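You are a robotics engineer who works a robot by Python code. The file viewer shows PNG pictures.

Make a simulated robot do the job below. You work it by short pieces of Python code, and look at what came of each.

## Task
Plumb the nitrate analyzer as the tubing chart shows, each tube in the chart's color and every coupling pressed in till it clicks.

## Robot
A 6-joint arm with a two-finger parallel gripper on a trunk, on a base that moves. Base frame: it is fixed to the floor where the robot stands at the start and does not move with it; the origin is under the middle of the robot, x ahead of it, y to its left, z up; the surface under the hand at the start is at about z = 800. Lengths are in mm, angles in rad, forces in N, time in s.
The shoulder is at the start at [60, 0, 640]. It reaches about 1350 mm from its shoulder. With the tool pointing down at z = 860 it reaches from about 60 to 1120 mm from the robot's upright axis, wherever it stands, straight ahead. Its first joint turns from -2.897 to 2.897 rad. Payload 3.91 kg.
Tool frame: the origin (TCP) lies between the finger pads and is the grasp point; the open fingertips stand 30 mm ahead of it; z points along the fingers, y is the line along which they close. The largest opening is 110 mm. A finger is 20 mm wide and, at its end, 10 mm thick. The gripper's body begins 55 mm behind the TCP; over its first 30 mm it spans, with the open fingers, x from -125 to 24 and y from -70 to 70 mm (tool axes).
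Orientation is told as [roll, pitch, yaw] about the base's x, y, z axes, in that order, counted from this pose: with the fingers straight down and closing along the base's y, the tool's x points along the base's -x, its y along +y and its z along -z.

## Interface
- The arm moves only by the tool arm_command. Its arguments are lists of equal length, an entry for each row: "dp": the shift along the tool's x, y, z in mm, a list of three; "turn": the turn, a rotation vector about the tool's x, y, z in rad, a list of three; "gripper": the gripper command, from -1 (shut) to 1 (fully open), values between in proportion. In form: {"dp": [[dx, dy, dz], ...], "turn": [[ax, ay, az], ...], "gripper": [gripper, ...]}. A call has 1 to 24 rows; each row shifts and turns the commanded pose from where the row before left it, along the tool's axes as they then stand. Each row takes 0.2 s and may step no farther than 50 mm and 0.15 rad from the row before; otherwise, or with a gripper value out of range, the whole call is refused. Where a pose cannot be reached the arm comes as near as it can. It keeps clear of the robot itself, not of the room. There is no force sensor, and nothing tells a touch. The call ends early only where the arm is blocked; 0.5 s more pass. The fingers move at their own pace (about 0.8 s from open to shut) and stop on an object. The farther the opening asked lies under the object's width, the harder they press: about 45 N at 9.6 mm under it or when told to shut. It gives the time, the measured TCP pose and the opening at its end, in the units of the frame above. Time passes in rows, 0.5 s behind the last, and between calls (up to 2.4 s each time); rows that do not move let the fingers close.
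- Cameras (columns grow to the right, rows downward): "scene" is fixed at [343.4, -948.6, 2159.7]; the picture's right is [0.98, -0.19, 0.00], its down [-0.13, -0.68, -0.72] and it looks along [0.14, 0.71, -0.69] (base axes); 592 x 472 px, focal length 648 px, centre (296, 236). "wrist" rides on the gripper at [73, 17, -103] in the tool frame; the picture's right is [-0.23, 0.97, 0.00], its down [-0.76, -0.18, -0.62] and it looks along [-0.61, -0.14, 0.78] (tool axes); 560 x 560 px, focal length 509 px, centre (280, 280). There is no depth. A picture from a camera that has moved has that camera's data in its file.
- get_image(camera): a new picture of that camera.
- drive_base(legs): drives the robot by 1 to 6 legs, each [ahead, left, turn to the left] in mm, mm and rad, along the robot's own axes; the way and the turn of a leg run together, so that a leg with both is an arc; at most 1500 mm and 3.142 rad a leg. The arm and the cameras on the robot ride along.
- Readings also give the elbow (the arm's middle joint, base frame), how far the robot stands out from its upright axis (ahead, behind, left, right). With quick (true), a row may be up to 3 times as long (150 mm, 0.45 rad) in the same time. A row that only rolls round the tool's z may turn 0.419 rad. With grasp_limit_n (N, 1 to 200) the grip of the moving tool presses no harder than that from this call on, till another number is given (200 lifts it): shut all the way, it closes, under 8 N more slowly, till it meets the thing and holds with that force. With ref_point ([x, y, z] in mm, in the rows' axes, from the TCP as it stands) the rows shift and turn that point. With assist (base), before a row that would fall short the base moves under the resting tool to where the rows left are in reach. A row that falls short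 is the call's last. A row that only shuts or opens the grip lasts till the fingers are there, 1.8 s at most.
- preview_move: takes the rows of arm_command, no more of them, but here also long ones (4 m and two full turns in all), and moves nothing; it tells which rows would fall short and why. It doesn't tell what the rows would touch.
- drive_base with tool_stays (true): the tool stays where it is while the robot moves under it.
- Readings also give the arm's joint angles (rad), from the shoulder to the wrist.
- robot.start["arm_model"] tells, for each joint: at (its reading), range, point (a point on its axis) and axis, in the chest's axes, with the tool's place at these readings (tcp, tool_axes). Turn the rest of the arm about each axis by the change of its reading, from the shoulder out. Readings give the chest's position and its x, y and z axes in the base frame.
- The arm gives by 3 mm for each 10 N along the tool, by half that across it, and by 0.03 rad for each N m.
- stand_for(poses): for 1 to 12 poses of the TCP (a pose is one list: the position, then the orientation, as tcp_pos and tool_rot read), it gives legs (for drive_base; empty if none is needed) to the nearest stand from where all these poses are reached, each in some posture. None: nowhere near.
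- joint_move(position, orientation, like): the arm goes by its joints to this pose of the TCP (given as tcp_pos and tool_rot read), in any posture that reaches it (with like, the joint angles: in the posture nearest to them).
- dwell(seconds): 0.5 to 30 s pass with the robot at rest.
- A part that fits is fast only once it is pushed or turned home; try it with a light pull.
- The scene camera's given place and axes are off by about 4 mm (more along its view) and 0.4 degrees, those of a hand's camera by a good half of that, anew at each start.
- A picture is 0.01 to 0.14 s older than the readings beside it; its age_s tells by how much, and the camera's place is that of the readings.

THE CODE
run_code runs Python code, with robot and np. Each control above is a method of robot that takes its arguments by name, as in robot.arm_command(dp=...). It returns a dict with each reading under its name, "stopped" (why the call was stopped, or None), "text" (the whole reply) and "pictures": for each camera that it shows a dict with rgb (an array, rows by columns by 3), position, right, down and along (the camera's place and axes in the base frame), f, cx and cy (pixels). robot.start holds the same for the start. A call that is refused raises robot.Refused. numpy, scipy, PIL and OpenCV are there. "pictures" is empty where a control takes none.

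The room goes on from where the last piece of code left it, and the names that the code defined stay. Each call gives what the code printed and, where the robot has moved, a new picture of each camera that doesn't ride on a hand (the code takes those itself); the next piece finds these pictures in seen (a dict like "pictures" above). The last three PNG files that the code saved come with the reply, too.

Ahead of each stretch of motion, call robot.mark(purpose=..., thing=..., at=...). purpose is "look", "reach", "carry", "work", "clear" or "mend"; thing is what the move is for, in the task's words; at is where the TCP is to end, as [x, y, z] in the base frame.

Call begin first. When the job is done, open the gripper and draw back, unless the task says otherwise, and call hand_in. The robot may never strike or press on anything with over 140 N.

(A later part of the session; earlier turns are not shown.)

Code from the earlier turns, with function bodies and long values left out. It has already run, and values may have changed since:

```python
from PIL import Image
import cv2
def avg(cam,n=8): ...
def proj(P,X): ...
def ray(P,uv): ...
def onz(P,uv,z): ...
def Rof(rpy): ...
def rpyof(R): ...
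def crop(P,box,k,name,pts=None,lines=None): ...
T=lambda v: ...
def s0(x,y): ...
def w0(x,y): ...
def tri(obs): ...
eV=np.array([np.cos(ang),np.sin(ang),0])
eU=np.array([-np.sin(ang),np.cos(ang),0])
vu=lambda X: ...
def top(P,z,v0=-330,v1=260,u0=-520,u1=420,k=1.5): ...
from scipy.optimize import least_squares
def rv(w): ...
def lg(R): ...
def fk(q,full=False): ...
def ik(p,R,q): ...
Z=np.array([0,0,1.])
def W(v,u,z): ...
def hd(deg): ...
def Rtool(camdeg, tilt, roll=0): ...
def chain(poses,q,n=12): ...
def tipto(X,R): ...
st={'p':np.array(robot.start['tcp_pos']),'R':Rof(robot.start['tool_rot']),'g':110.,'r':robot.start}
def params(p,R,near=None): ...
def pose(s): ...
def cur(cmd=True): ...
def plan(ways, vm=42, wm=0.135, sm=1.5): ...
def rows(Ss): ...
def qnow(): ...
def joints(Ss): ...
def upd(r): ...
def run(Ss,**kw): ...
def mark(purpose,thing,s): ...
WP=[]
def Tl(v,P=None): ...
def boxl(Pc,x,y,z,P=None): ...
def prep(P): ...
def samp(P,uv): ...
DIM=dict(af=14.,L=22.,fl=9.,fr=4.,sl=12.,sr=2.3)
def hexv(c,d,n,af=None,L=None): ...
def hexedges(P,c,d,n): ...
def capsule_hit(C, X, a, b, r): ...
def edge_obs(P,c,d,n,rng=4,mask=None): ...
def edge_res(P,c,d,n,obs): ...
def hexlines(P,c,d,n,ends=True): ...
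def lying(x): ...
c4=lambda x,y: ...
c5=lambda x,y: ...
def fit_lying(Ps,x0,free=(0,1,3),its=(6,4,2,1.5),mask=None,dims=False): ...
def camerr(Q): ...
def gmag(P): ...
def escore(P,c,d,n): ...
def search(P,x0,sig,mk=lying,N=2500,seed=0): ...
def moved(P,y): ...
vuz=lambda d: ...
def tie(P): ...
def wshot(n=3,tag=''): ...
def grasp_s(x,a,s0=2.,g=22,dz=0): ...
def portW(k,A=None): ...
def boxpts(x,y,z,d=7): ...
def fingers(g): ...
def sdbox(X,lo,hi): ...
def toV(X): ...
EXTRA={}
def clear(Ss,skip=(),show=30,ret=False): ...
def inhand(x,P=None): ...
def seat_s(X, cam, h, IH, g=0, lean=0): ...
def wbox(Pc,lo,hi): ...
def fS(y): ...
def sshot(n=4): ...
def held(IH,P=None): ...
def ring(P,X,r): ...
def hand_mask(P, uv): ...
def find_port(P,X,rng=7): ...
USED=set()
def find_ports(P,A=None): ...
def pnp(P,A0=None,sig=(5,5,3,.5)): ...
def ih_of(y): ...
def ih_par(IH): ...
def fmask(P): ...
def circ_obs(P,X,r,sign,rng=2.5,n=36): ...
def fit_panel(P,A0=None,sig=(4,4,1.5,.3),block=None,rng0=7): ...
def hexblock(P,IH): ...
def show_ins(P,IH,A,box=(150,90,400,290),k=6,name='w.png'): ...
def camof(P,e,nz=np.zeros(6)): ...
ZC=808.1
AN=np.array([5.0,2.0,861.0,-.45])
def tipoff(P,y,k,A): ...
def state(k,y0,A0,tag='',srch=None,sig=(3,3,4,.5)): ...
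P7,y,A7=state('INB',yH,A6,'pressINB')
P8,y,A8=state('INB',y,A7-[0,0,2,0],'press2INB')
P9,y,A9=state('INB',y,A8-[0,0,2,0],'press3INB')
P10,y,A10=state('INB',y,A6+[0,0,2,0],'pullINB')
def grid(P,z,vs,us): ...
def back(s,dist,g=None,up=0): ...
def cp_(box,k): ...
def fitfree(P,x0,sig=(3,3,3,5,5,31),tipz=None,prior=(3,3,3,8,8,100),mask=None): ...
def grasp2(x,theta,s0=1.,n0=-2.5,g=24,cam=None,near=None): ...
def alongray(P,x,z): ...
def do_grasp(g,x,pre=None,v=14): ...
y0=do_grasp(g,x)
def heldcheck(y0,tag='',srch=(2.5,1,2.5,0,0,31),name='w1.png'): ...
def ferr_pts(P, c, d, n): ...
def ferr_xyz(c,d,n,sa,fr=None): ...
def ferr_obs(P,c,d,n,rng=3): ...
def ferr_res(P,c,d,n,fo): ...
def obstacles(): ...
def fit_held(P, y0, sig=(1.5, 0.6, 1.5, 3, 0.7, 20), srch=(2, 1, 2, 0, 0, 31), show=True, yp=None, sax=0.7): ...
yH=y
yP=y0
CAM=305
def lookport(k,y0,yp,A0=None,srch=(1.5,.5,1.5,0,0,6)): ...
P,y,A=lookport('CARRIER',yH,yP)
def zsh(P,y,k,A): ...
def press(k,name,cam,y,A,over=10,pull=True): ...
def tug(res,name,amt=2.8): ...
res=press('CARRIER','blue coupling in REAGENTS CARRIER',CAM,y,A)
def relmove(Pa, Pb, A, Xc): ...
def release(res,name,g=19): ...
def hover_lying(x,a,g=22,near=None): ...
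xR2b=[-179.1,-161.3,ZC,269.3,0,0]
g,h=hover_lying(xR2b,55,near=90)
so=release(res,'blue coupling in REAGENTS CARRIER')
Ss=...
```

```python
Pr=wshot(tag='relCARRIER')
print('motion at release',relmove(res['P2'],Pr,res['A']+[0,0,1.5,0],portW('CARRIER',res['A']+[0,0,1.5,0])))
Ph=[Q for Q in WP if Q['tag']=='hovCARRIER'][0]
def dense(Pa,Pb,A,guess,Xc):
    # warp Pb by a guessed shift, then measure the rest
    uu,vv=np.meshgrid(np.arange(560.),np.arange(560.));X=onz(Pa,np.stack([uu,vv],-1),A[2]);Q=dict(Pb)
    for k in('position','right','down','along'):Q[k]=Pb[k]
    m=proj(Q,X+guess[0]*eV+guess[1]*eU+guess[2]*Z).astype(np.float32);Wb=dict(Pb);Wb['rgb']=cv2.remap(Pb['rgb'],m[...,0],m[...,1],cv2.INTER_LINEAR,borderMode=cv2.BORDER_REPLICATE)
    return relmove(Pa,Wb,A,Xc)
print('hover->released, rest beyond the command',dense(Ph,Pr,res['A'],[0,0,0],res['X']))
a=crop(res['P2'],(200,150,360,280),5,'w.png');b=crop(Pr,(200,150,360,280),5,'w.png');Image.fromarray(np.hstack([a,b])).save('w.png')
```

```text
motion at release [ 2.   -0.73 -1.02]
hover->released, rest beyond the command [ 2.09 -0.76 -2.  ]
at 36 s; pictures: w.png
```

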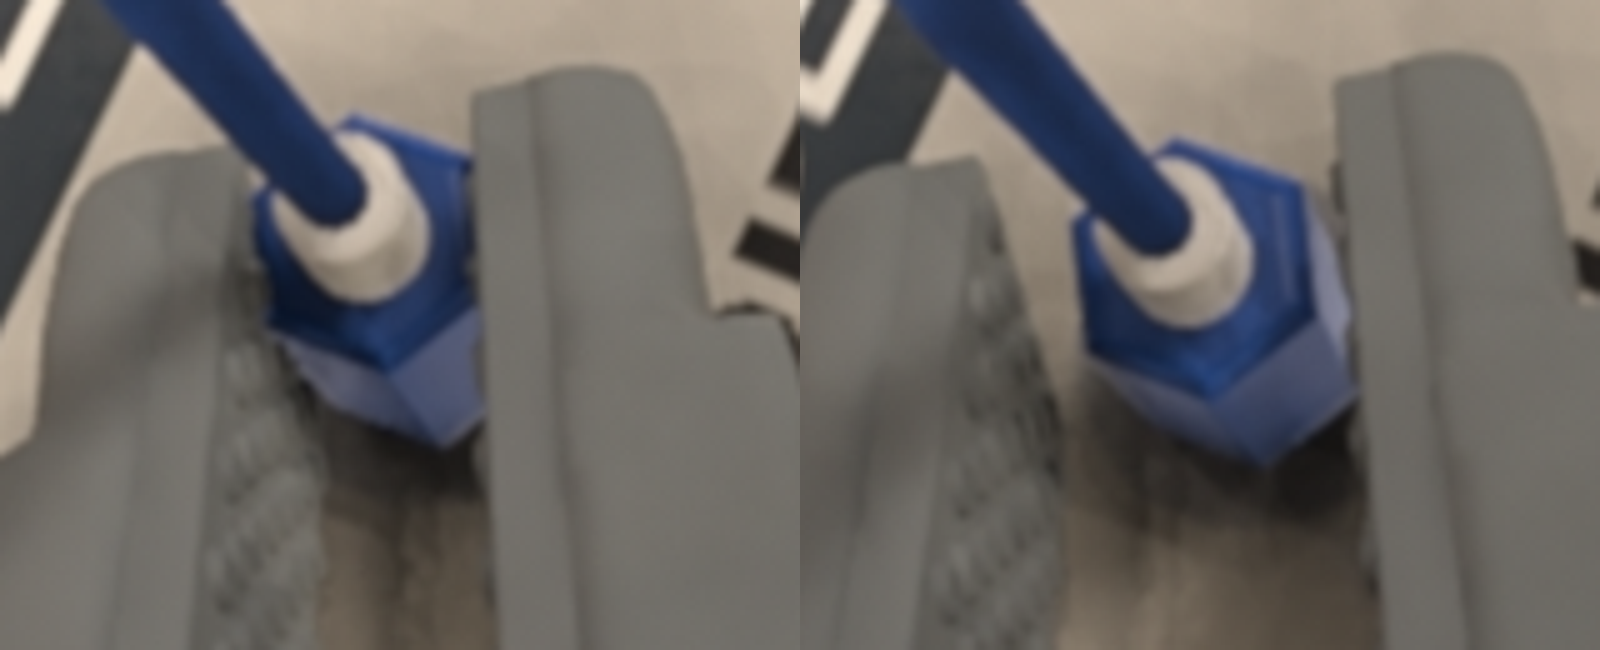

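```python
sc=cur();sc[6]=0;sc[0]-=1;sc[1]+=.4
su=sc.copy();su[2]+=3.5
mark('work','light pull on blue coupling in REAGENTS CARRIER',su)
run(np.array([sc,sc,sc,(sc+su)/2,su]))
Pu=wshot(tag='pull2CARRIER')
print('rise',relmove(Pr,Pu,res['A']+[0,0,1.5,0],portW('CARRIER',res['A']+[0,0,1.5,0])))
crop(Pu,(200,150,360,280),5,'w.png');
```

```text
t 37.3 rows 5 meas [123.65 192.17 870.76 305.05 -44.92   0.04] err [-0.23 -2.36 -3.42  0.05  0.3   0.04] width 11.8 q [-0.94  0.59  1.18 -0.78  1.5  -1.35]
rise [-0.96 -0.36  0.53]
at 37 s; pictures: scene, w.png
```

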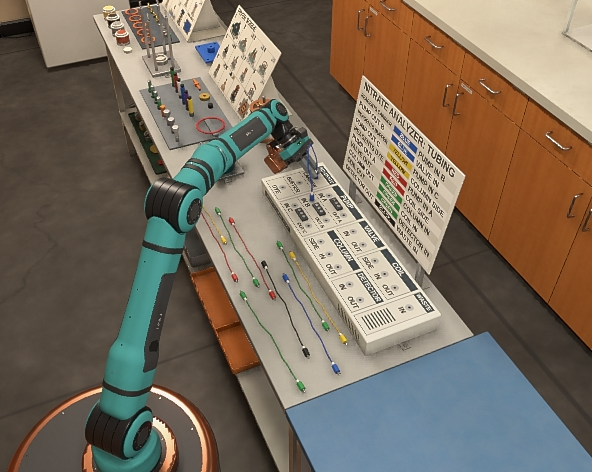

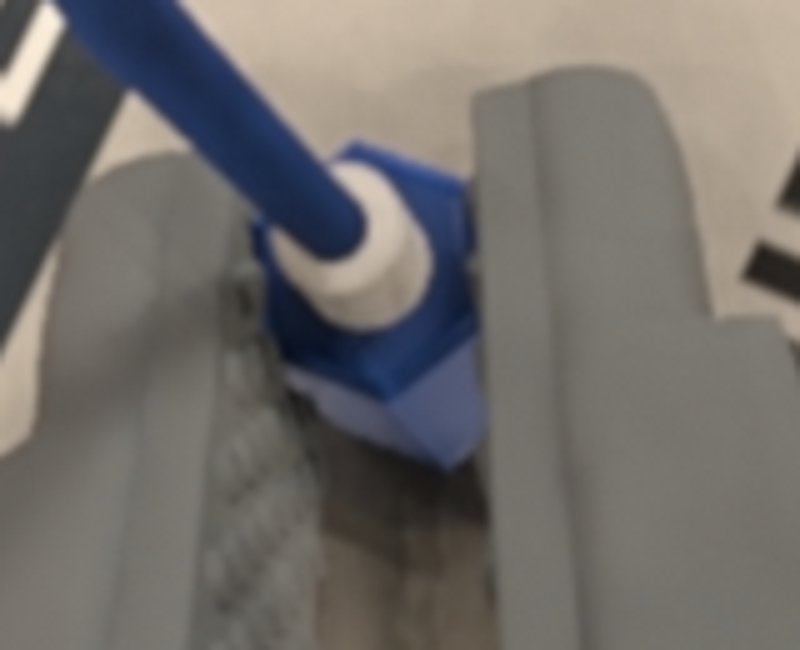

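```python
def press(k,name,cam,y,A,over=9,pull=True,lean=0):
    IH=ih_of(y);X=portW(k,A);X[2]=861.
    mark('work','press %s home'%name,seat_s(X,cam,0,IH,lean=lean))
    run(plan([np.r_[seat_s(X,cam,14,IH,lean=lean),12],np.r_[seat_s(X,cam,6,IH,lean=lean),6],np.r_[seat_s(X,cam,-over,IH,lean=lean),6]],sm=1.2))
    z1=cur(False)[2]-seat_s(X,cam,0,IH,lean=lean)[2]
    P1=wshot(tag='press'+k);y1=fit_held(P1,y,srch=None,yp=y);A1=fit_panel(P1,np.r_[A[:2],861-over-z1,A[3]],sig=(3,3,2,.5),block=hexblock(P1,ih_of(y1)))
    print('PRESSED shoulder by reading %.1f'%z1,'by picture',*tipoff(P1,y1,k,A1))
    res=dict(k=k,cam=cam,y=y,A=A,X=X,IH=IH,P1=P1,y1=y1,A1=A1,z1=z1,lean=lean)
    show_ins(P1,ih_of(y1),A1,box=(0,0,560,420),k=2,name='w.png')
    if pull and z1<2.6: tug(res,name)
    return res
def tug(res,name,amt=2.8):
    k,cam,X,IH=res['k'],res['cam'],res['X'],res['IH'];hh=res['z1']+amt;s_=seat_s(X,cam,hh,IH,lean=res['lean'])
    mark('work','light pull on %s'%name,s_)
    run(plan([np.r_[s_,8]],sm=1))
    P2=wshot(tag='pull'+k)
    print('PULLED: hand held down by %.1f, moved'%(cur()[2]-cur(False)[2]),relmove(res['P1'],P2,res['A1'],portW(k,res['A1'])))
    crop(P2,(0,0,560,420),2,'w1.png');res['P2']=P2
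def release(k,name,g=19,dz=-2.5):
    so=cur();so[2]+=dz;s1=so.copy();so[6]=g;USED.add(k);mark('clear',name,back(so,50));run(np.array([s1,so]));return so
so=release('CARRIER','blue coupling in REAGENTS CARRIER',dz=-3)
g,h=hover_lying(xR2b,55,g=21,near=90)
Ss=plan([np.r_[back(so,22),14],back(so,65,22,15),[-90,200,975,255,-15,0,21],[-170,-60,930,130,30,0,21],np.r_[h[:2]+[0,10],865,h[3:]],np.r_[h,20]],wm=.145)
run(Ss[:6]) if False else None
mark('reach','right coupling of a red tube',g)
r=run(Ss)
def looklying(x0,tag,sig=(4,5,0,3,0,0),free=(0,1,3)):
    P=wshot(tag=tag);x,s=search(P,x0,sig,N=1000);x,e,n=fit_lying([P],x,free=free,its=(2.5,2,1.5),mask=lambda X,uv:hand_mask(P,uv));print('lying',x,round(e,2),n,'from',np.array(x0[:4]))
    crop(P,(60,0,500,300),3,'w.png',lines=hexlines(P,*lying(x)));return P,x
P,x=looklying(xR2b,'hovR2b');S=sshot();crop(S,(170,110,380,330),6,'s.png');
```

```text
t 38.2 rows 2 meas [122.95 193.22 872.94 304.98 -45.15   0.2 ] err [-0.93 -1.31  1.76 -0.02  0.07  0.2 ] width 18.7 q [-0.95  0.59  1.18 -0.79  1.5  -1.35]
t 46.2 rows 35 meas [-181.93 -158.54  834.09   89.01   55.      0.  ] err [-2.87 -0.74  0.08 -0.29  0.   -0.  ] width 21.9 q [-0.8   0.07  2.06 -0.75  1.64  2.37]
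lying [-177.77 -157.69  808.1   268.94    0.      0.  ] 0.5 70 from [-179.1 -161.3  808.1  269.3]
at 46 s; pictures: scene, w.png, s.png
```

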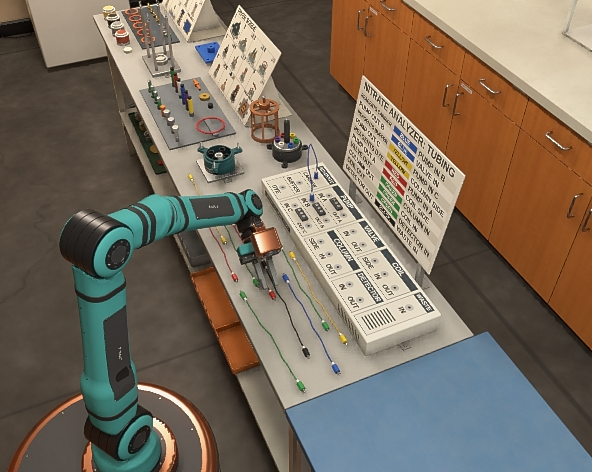

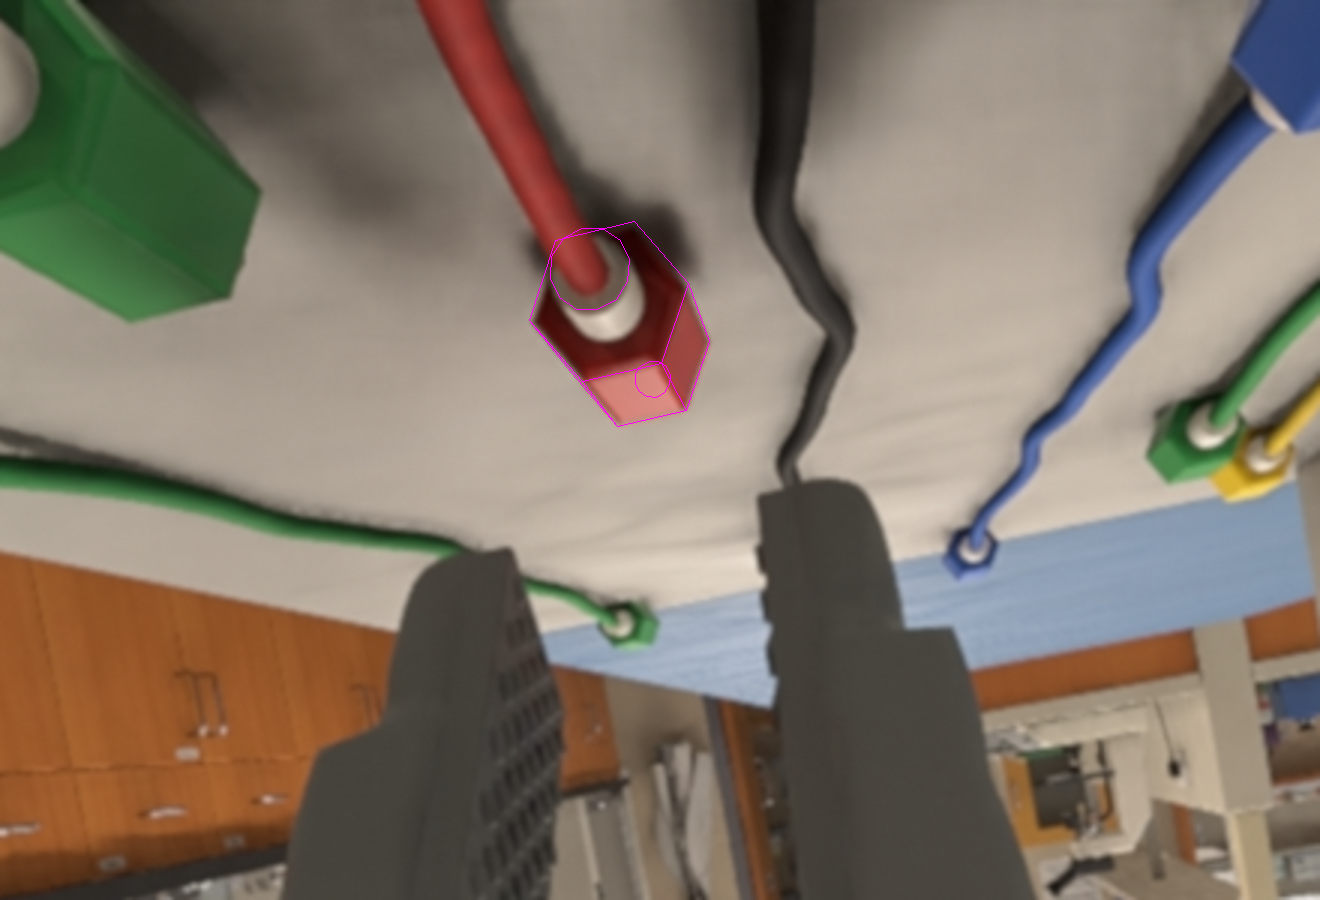

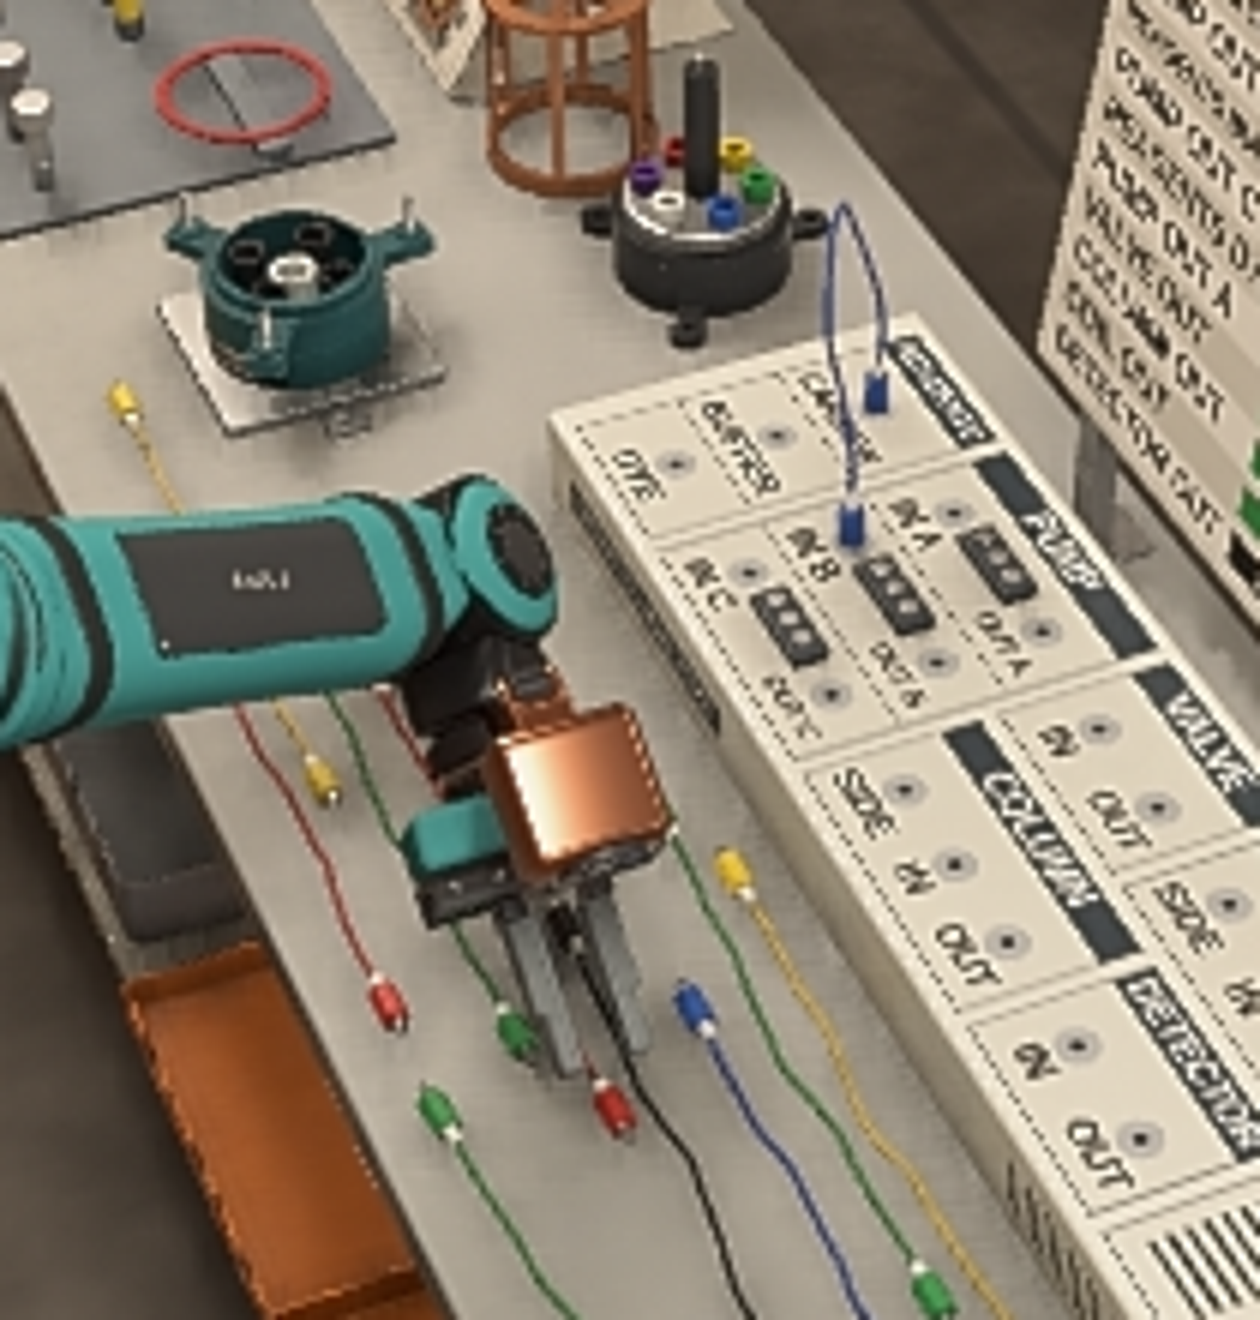

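```python
def refine_lying(P,x,xp,sa=1.3,sz=1.):
    x=np.array(x,float);xp=np.array(xp,float);hm=lambda X,uv:hand_mask(P,uv);dv=np.array([np.cos(np.radians(xp[3])),np.sin(np.radians(xp[3]))])
    for rng in(2,1.5):
        ob=edge_obs(P,*lying(x),rng=rng,mask=hm);fo=ferr_obs(P,*lying(x),rng=rng+1)
        s=least_squares(lambda v:np.r_[edge_res(P,*lying(v),ob)/1.5,ferr_res(P,*lying(v),fo)/1.5,(v[:2]-xp[:2])@dv/sa,(v[2]-ZC)/sz],x[:4]);x[:4]=s.x
    print('refined',x[:4]);return x
x=refine_lying(P,x,xR2b)
c3=cp_((60,0),3)
for q in[(785,100),(775,200),(810,285),(842,335)]:print(vu(onz(P,c3(*q),x[2]-4.4)))
```

```text
refined [-178.27 -161.91  807.1   269.44]
[-158.97 -127.03]
[-161.2  -147.79]
[-159.37 -176.08]
[-156.53 -200.05]
at 46 s; pictures: none, as the robot has not moved
```

```python
def grasp_lying(x,a,g=21,s0=1.5,low=.3):
    dv=np.array([np.cos(np.radians(x[3])),np.sin(np.radians(x[3]))]);cam=x[3]+180;cam=st['cam']+(cam-st['cam']+180)%360-180
    zc=.5*x[2]+.5*807.7
    return np.array([*(np.array(x[:2])+s0*dv),max(zc-6.3+low+9.3*np.sin(np.radians(a)),zc-2.5),cam,a,0,g])
g=grasp_lying(x,55,20);print(g)
b=g.copy();b[1]+=19;b[0]-=.5;b[6]=12;b1=b.copy();b1[2]+=12;b2=b.copy();b2[6]=20;b2[1]-=1
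gc=g.copy();gc[6]=0
Ss=np.vstack([plan([np.r_[b1,14],np.r_[b,9]],sm=1),b2,b2,(b2+g)/2,g,g,gc,gc]);clear(Ss,show=12)
run(Ss);y0=ih_par(inhand(x));print(y0)
def heldcheck(y0,tag='',srch=(2,1,2,0,0,31),name='w1.png'):
    P=wshot(tag=tag);y0=np.array(y0,float);y0[1]=-.45;y0[4]=0
    y=fit_held(P,y0,sig=(1.5,.6,1.5,4,.7,60),srch=srch)
    c=proj(P,held(ih_of(y),P)[0]).astype(int);box=(c[0]-70,c[1]-55,c[0]+70,c[1]+55)
    a=crop(P,box,6,name,lines=hexlines(P,*held(ih_of(y),P)));b=crop(P,box,6,name);Image.fromarray(np.hstack([a,b])).save(name);return P,y
P,y=heldcheck(y0,'heldR2b');yP=y0
```

```text
[-178.28 -163.41  809.02   89.44   55.      0.     20.  ]
clear: [(-0.6, 'fing', 'table', 3), (8.8, 'cam', 'table', 3)]
t 48.8 rows 11 meas [-179.99 -161.66  809.6    89.11   54.78   -0.2 ] err [-1.71  1.76  0.58 -0.32 -0.22 -0.2 ] width 13.4 q [-0.79  0.09  2.1  -0.76  1.6   2.4 ]
[ 2.43 -0.   29.87 35.    0.    0.  ]
held [ 1.7  -0.53 31.15 35.31  0.23  0.01] rms 0.43 62 11
at 49 s; pictures: scene, w1.png
```

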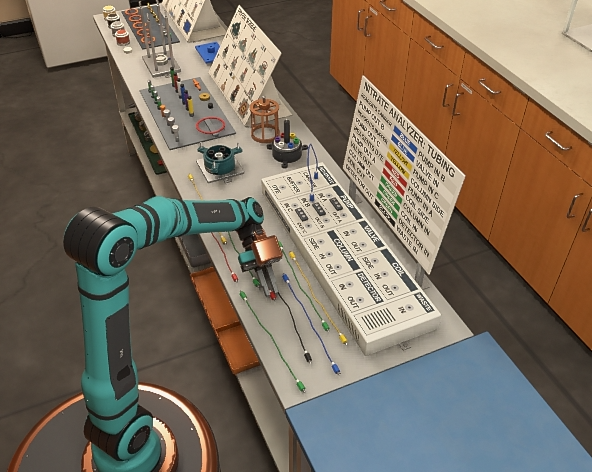

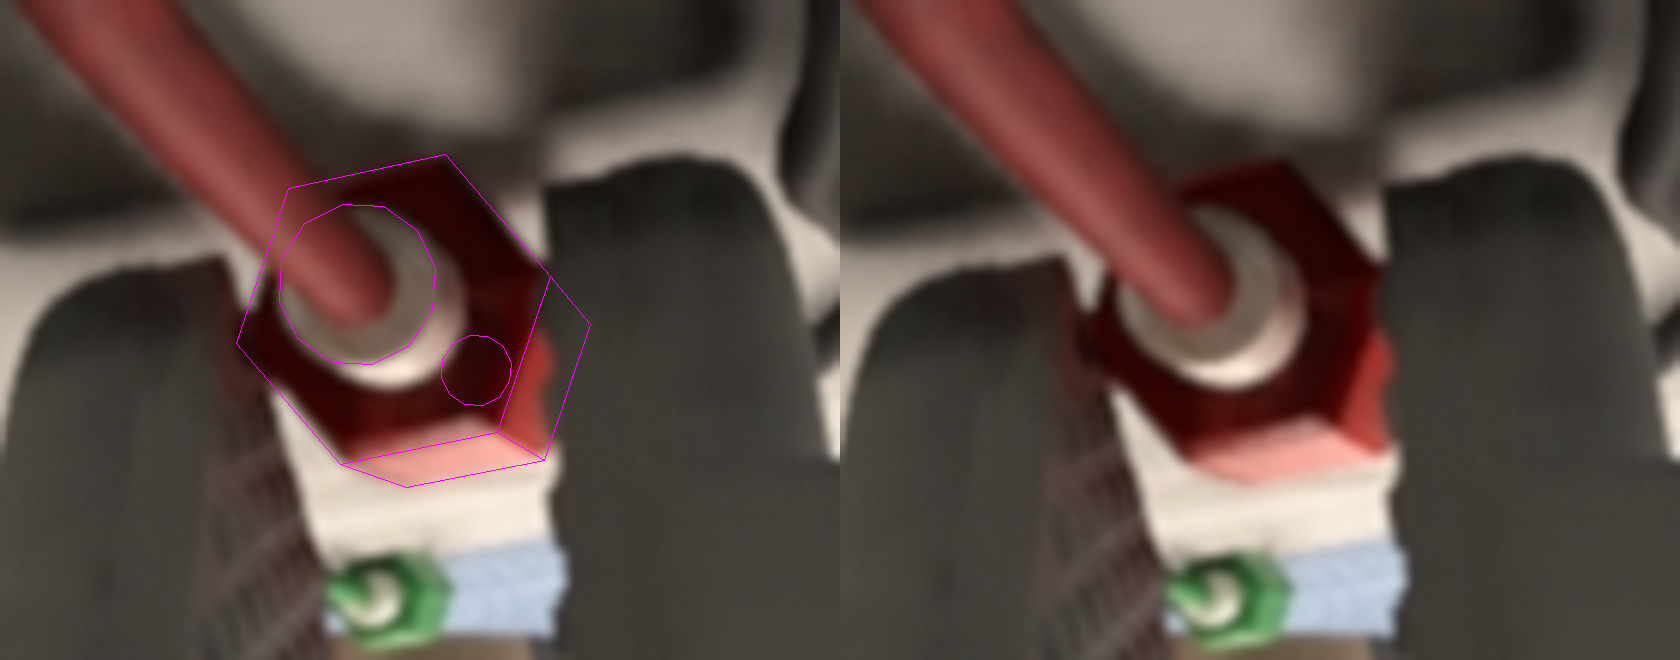

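```python
def seated():
    for k in USED:
        v=vu(portW(k));EXTRA[k]=([v[0]-7.5,v[1]-7.5,861],[v[0]+7.5,v[1]+7.5,893])
seated();yH=y;CAM=88
h=seat_s(portW('INA'),CAM,26,ih_of(y));print(h)
Ss=plan([np.r_[back(cur(),0,0,35),22],[-90,-100,915,89,15,0,0],[60,10,935,88,-28,0,0],np.r_[h[:2]+[-5,-14],h[2]+12,h[3:]],np.r_[h,20]]);print(len(Ss),joints(Ss)[-1]);clear(np.vstack([Ss,seat_s(portW('INA'),CAM,0,ih_of(y))]))
mark('carry','red tube coupling to PUMP IN A',h)
r=run(Ss)
P,y,A=lookport('INA',yH,yP)
S=sshot();crop(S,(170,110,380,330),6,'s.png');
```

```text
[122.2   99.02 897.36  88.   -35.31   0.     0.  ]
18 [-0.53  0.4   1.4   0.63  1.19  1.71]
clear: [(4.6, 'fing', 'analyzer', 18), (5.7, 'fing', 'table', 0), (7.7, 'fing', 'blk2', 18), (11.6, 'copper', 'analyzer', 18), (15.1, 'cam', 'table', 0), (27.9, 'palm', 'chart', 18), (29.3, 'fing', 'INB', 18)]
t 52.9 rows 18 meas [120.24  96.59 899.05  87.89 -35.41  -0.28] err [-1.96 -2.43  1.69 -0.11 -0.1  -0.28] width 13.4 q [-0.52  0.39  1.41  0.63  1.19  1.71]
held [ 1.65 -0.49 31.33 35.51  0.22 -0.35] rms 0.31 52 11
panel [  5.07   1.51 861.3   -0.46] holes [] rings {'BUFFER': (13, 11.05), 'INA': (6, 10.86), 'INC': (22, 10.98)}
tip, shoulder [ 0.01  0.49 15.53] [-0.03  0.53 25.53]
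at 53 s; pictures: scene, w.png, w1.png, s.png
```

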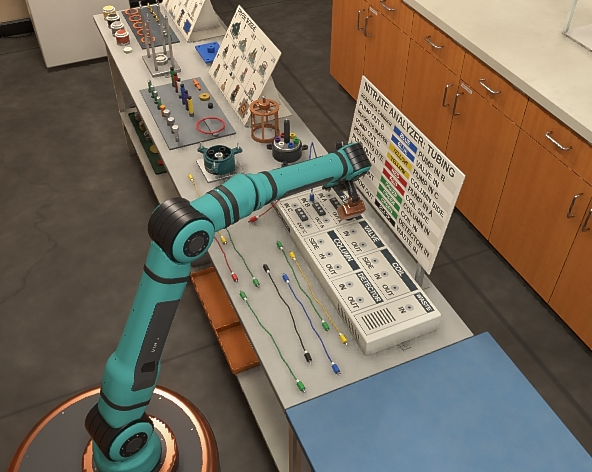

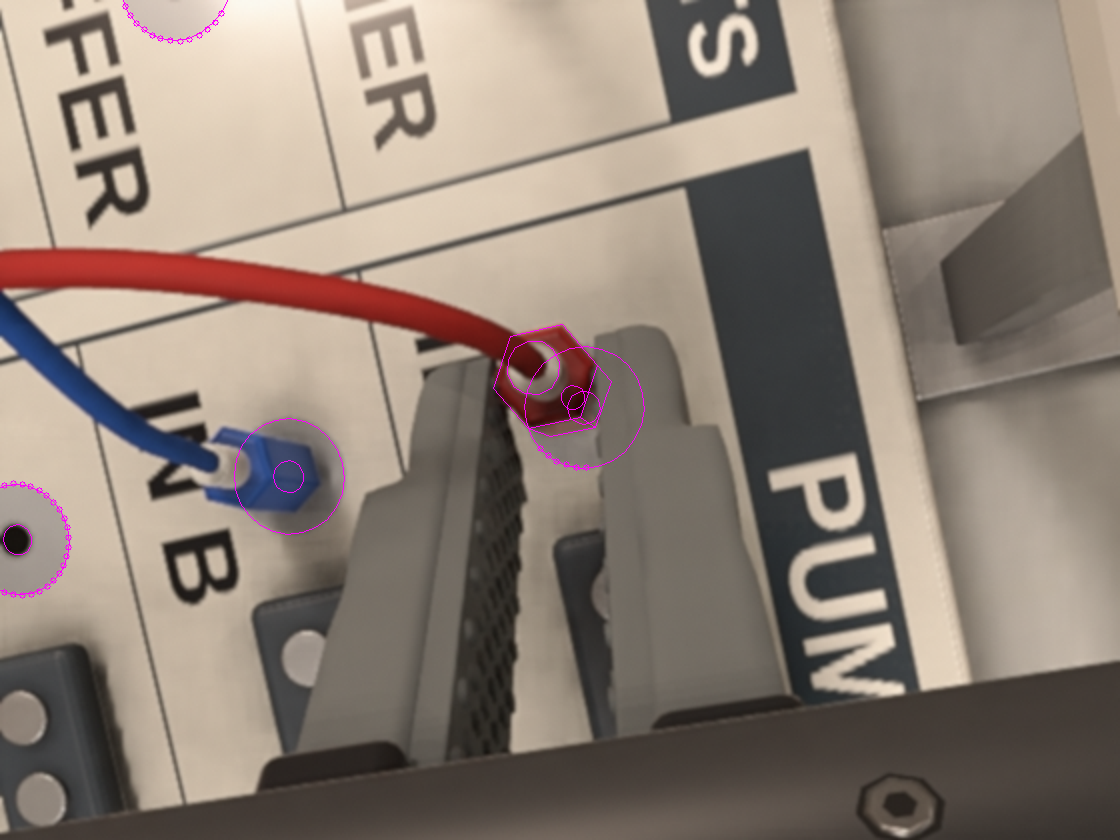

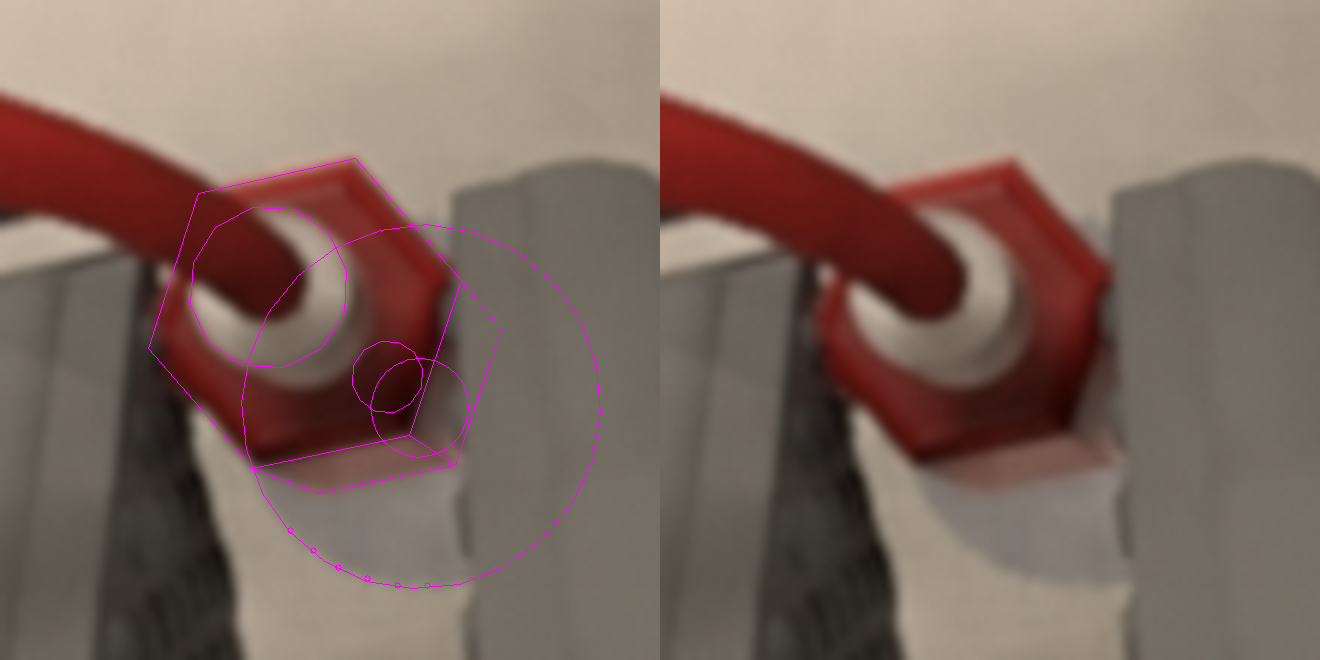

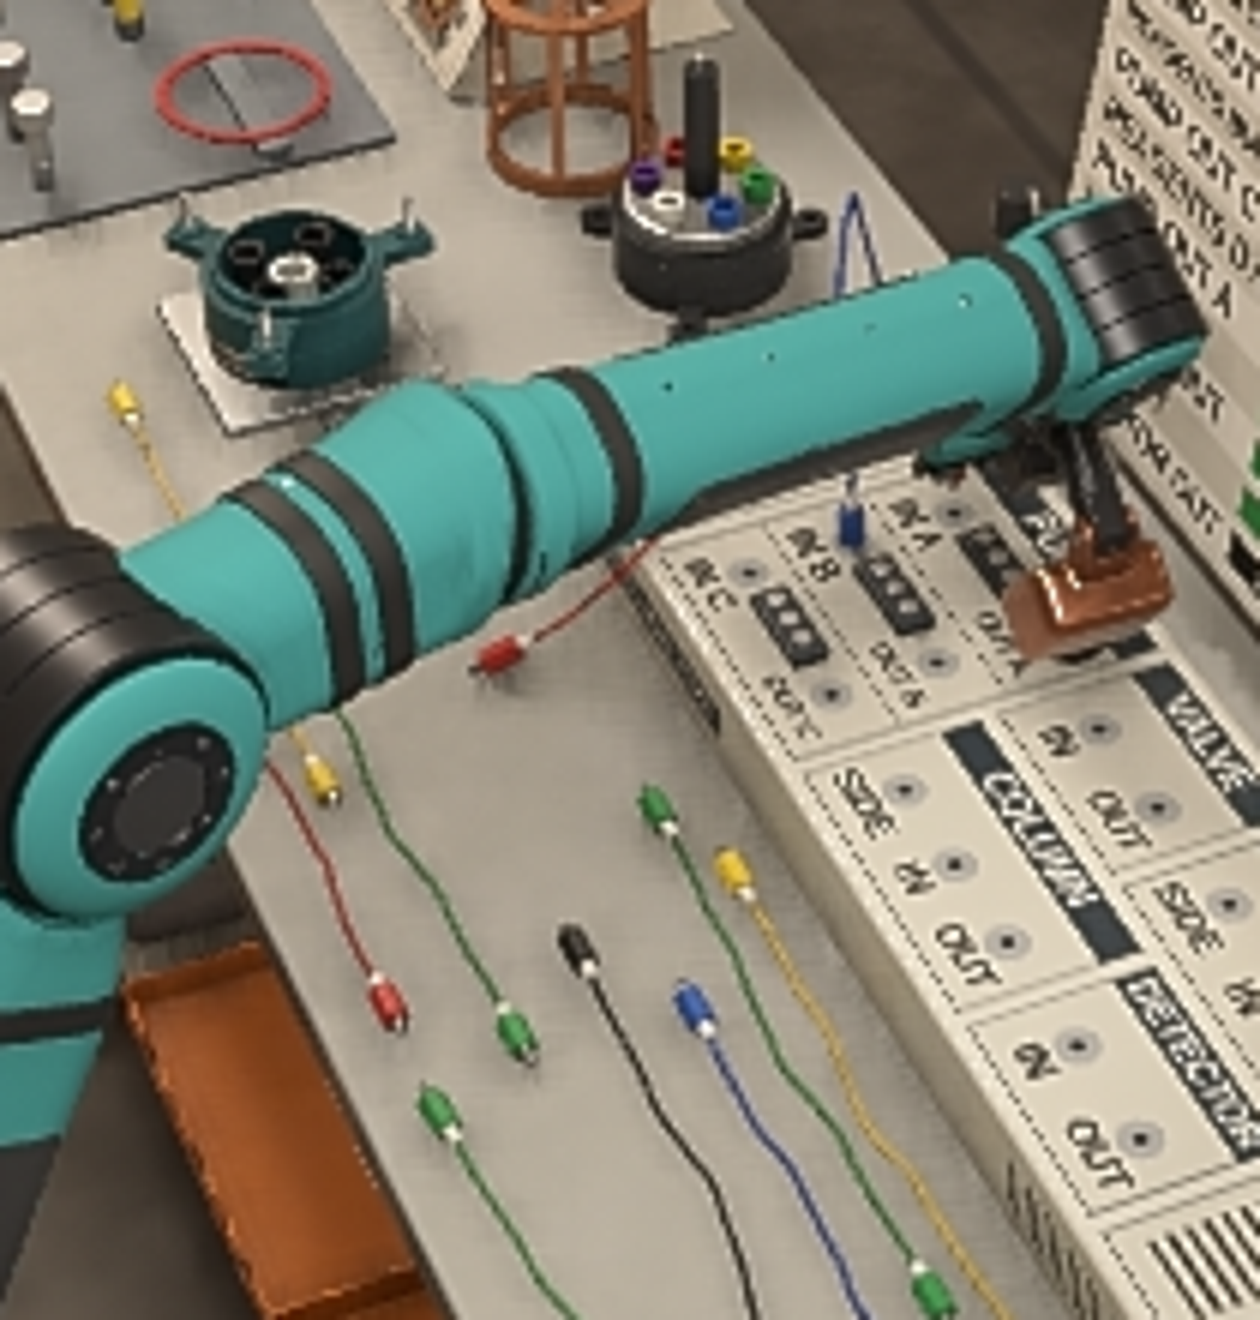

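```python
res=press('INA','red coupling in PUMP IN A',CAM,y,A)
S=sshot();crop(S,(200,150,320,260),10,'s.png');
```

```text
t 54.4 rows 7 meas [120.01  96.22 872.89  88.05 -35.87  -0.37] err [-2.22 -2.23 10.37  0.05 -0.36 -0.37] width 13.4 q [-0.52  0.4   1.45  0.65  1.15  1.67]
held [ 1.53 -0.6  31.58 35.65  0.07 -0.32] rms 0.29 57 14
panel [  5.07   1.51 850.63  -0.46] holes [] rings {}
PRESSED shoulder by reading 1.4 by picture [-0.13  0.   -8.91] [-0.14  0.03  1.09]
t 55.3 rows 3 meas [120.27  95.92 872.18  88.05 -35.18   0.19] err [-1.96 -2.53 -3.51  0.05  0.33  0.19] width 13.4 q [-0.52  0.4   1.44  0.64  1.16  1.69]
PULLED: hand held down by 3.5, moved [ 0.22  0.03 -0.11]
at 55 s; pictures: scene, w.png, w1.png, s.png
```

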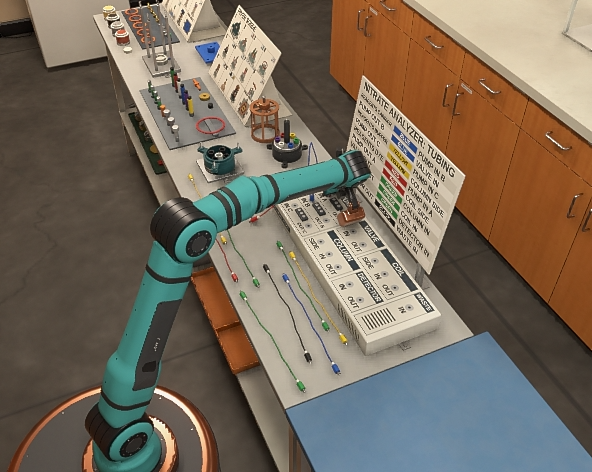

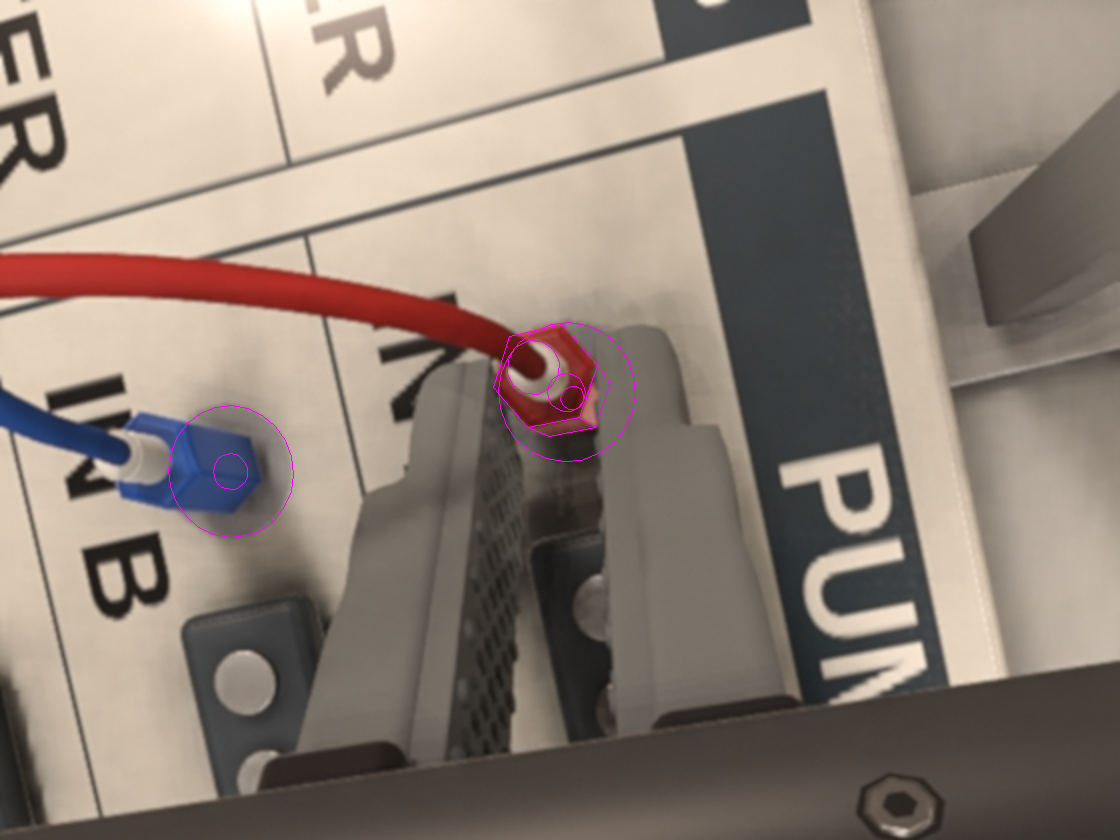

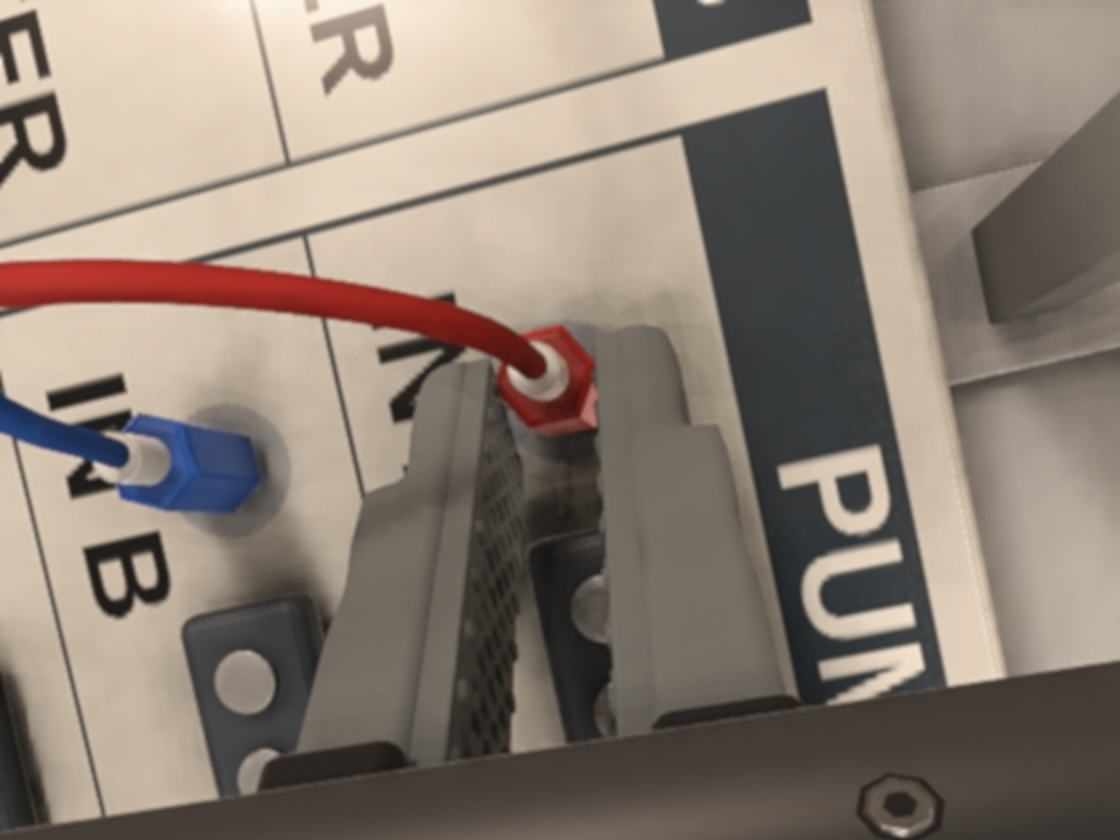

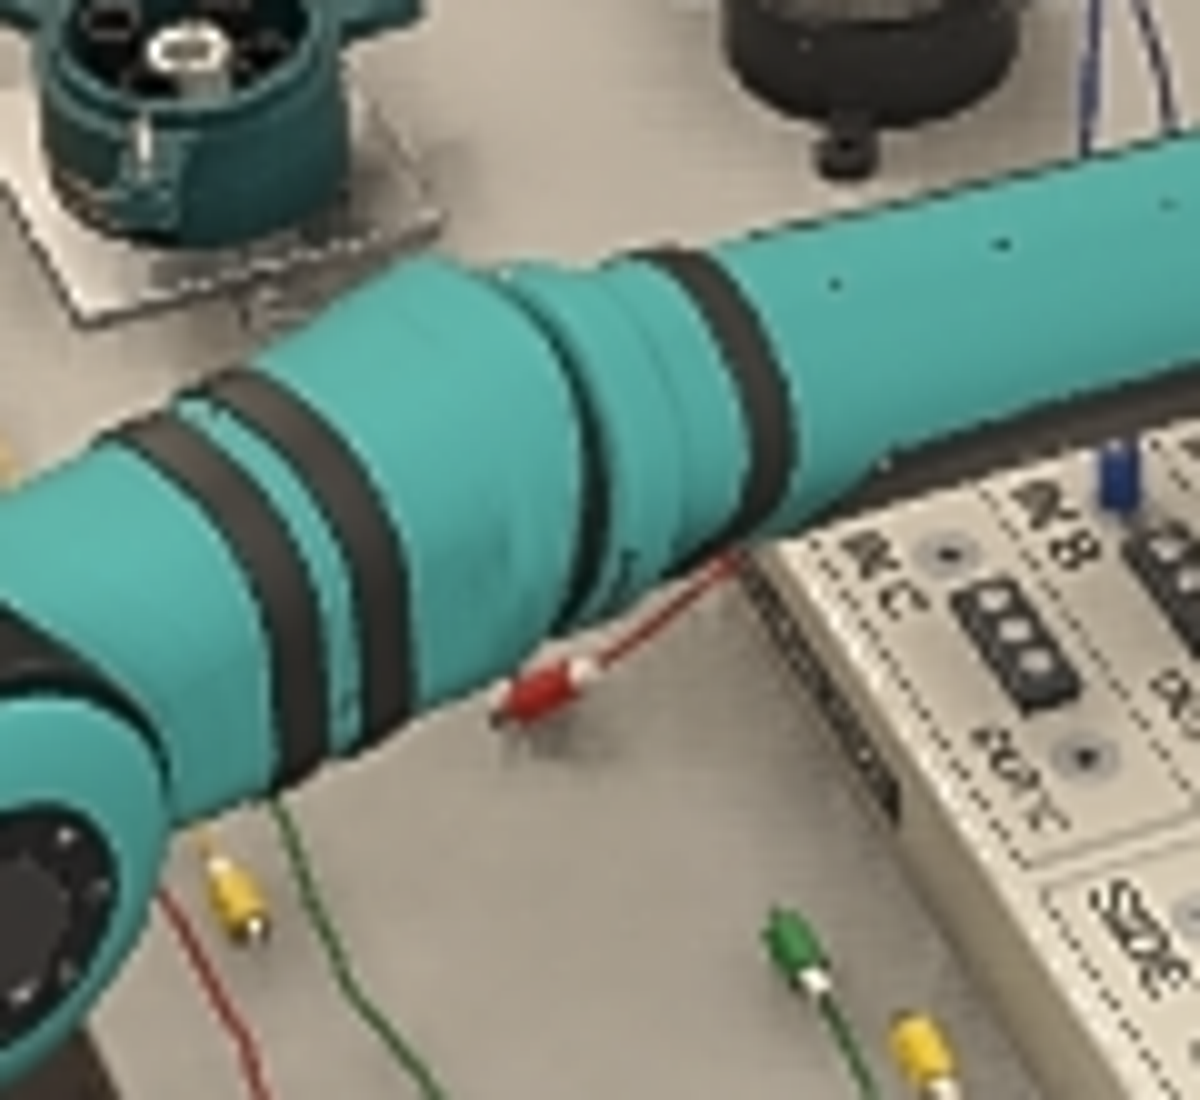

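```python
def from_scene(S,tip,fer,pitches=(25,32,40),z=803.5):
    T_=onz(S,tip,z);out=[]
    for pt in pitches:
        F=onz(S,fer,z+40*np.sin(np.radians(pt)));d=T_-F;L_=np.linalg.norm(d);d/=L_;c=T_-d*19.5
        out.append(np.r_[vu(c),c[2],np.degrees(np.arctan2(d@eU,d@eV))%360,pt,0]);print(out[-1],'len',round(L_,1))
    return out
c_=cp_((200,150),10);xs=from_scene(S,c_(493,718),c_(598,662))
x=xs[1];g=grasp2(x,45,near=330,g=28);h=back(g,42);print(g,h)
so=cur();so[2]-=2.8;so[6]=19
Ss=plan([so,np.r_[back(so,22),14],back(so,70,24,15),[-60,10,985,150,-12,0,28],[-150,90,950,270,5,0,28],np.r_[h[:2]+[-5,0],h[2]+30,h[3]-15,h[4:]],np.r_[h,20]],wm=.145);print(len(Ss),joints(Ss)[-1]);clear(np.vstack([Ss,g]),show=25)
```

```text
[-109.57  144.34  812.26  168.17   25.      0.  ] len 37.6
[-111.17  142.26  813.98  159.92   32.      0.  ] len 39.4
[-113.03  140.46  815.34  151.25   40.      0.  ] len 42.3
[-110.72  142.1   811.33  339.92   13.      0.     28.  ] [-101.85  138.86  852.25  339.92   13.      0.     28.  ]
37 [-0.8   0.25  1.63  0.18  1.4  -2.26]
clear: [(7.7, 'fing', 'table', 37), (7.9, 'fing', 'analyzer', 0), (8.1, 'fing', 'blk2', 1), (14.4, 'copper', 'analyzer', 0)]
at 55 s; pictures: none, as the robot has not moved
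```

```python
so=release('INA','red coupling in PUMP IN A',dz=-2.8);seated()
Ss=plan([np.r_[back(so,22),14],back(so,70,24,15),[-60,10,985,150,-12,0,28],[-150,90,950,270,5,0,28],np.r_[h[:2]+[-5,0],h[2]+30,h[3]-15,h[4:]],np.r_[h,20]],wm=.145)
mark('reach','free coupling of the red tube',g)
r=run(Ss)
def fitfree(P,x0,sig=(3,3,3,5,5,31),tipz=None,prior=(3,3,3,8,8,100),N=2500,seed=0,show=True):
    x0=np.array(x0,float);x,sc=search(P,x0,sig,N=N,seed=seed);hm=lambda X,uv:hand_mask(P,uv)
    for rng in(3,2.5,2,1.5):
        ob=edge_obs(P,*lying(x),rng=rng,mask=hm);fo=ferr_obs(P,*lying(x),rng=rng+1)
        def f(v):
            c,d,n=lying(v);ex=[] if tipz is None else [((c+d*(DIM['L']/2+8))[2]-2-tipz)/.8]*3
            return np.r_[edge_res(P,c,d,n,ob)/.7,ferr_res(P,c,d,n,fo)/.6,(v-x0)/np.array(prior),ex]
        s=least_squares(f,x,loss='soft_l1');x=s.x
    print('free',x,'rms',round(np.sqrt(np.mean(s.fun[:len(ob)+len(fo)]**2))*.7,2),len(ob),len(fo),'score',round(sc,2))
    if show:
        c=proj(P,W(*x[:3])).astype(int);box=(c[0]-65,c[1]-65,c[0]+65,c[1]+65)
        a=crop(P,box,6,'w1.png',lines=hexlines(P,*lying(x)));b=crop(P,box,6,'w1.png');Image.fromarray(np.hstack([a,b])).save('w1.png')
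    return x
P=wshot(tag='hovR2a');S=sshot()
crop(P,(0,0,560,420),2,'w.png',lines=hexlines(P,*lying(x)));crop(S,(190,130,350,270),8,'s.png')
x2=fitfree(P,x,sig=(5,5,3,10,6,31),tipz=801.4,prior=(5,5,3,10,8,100))
```

```text
t 56.0 rows 2 meas [120.98  98.7  874.58  88.06 -35.52  -0.05] err [-1.26  0.24  1.69  0.06 -0.01 -0.05] width 19.2 q [-0.52  0.4   1.44  0.64  1.16  1.68]
t 64.0 rows 36 meas [-104.1   138.68  854.28  339.87   13.06    0.17] err [-2.25 -0.18  2.02 -0.05  0.06  0.17] width 28.3 q [-0.8   0.25  1.63  0.18  1.4  -2.26]
free [-110.28  143.4   812.52  162.6    30.69  -19.71] rms 0.55 73 12 score 3.98
at 64 s; pictures: scene, w.png, s.png, w1.png
```

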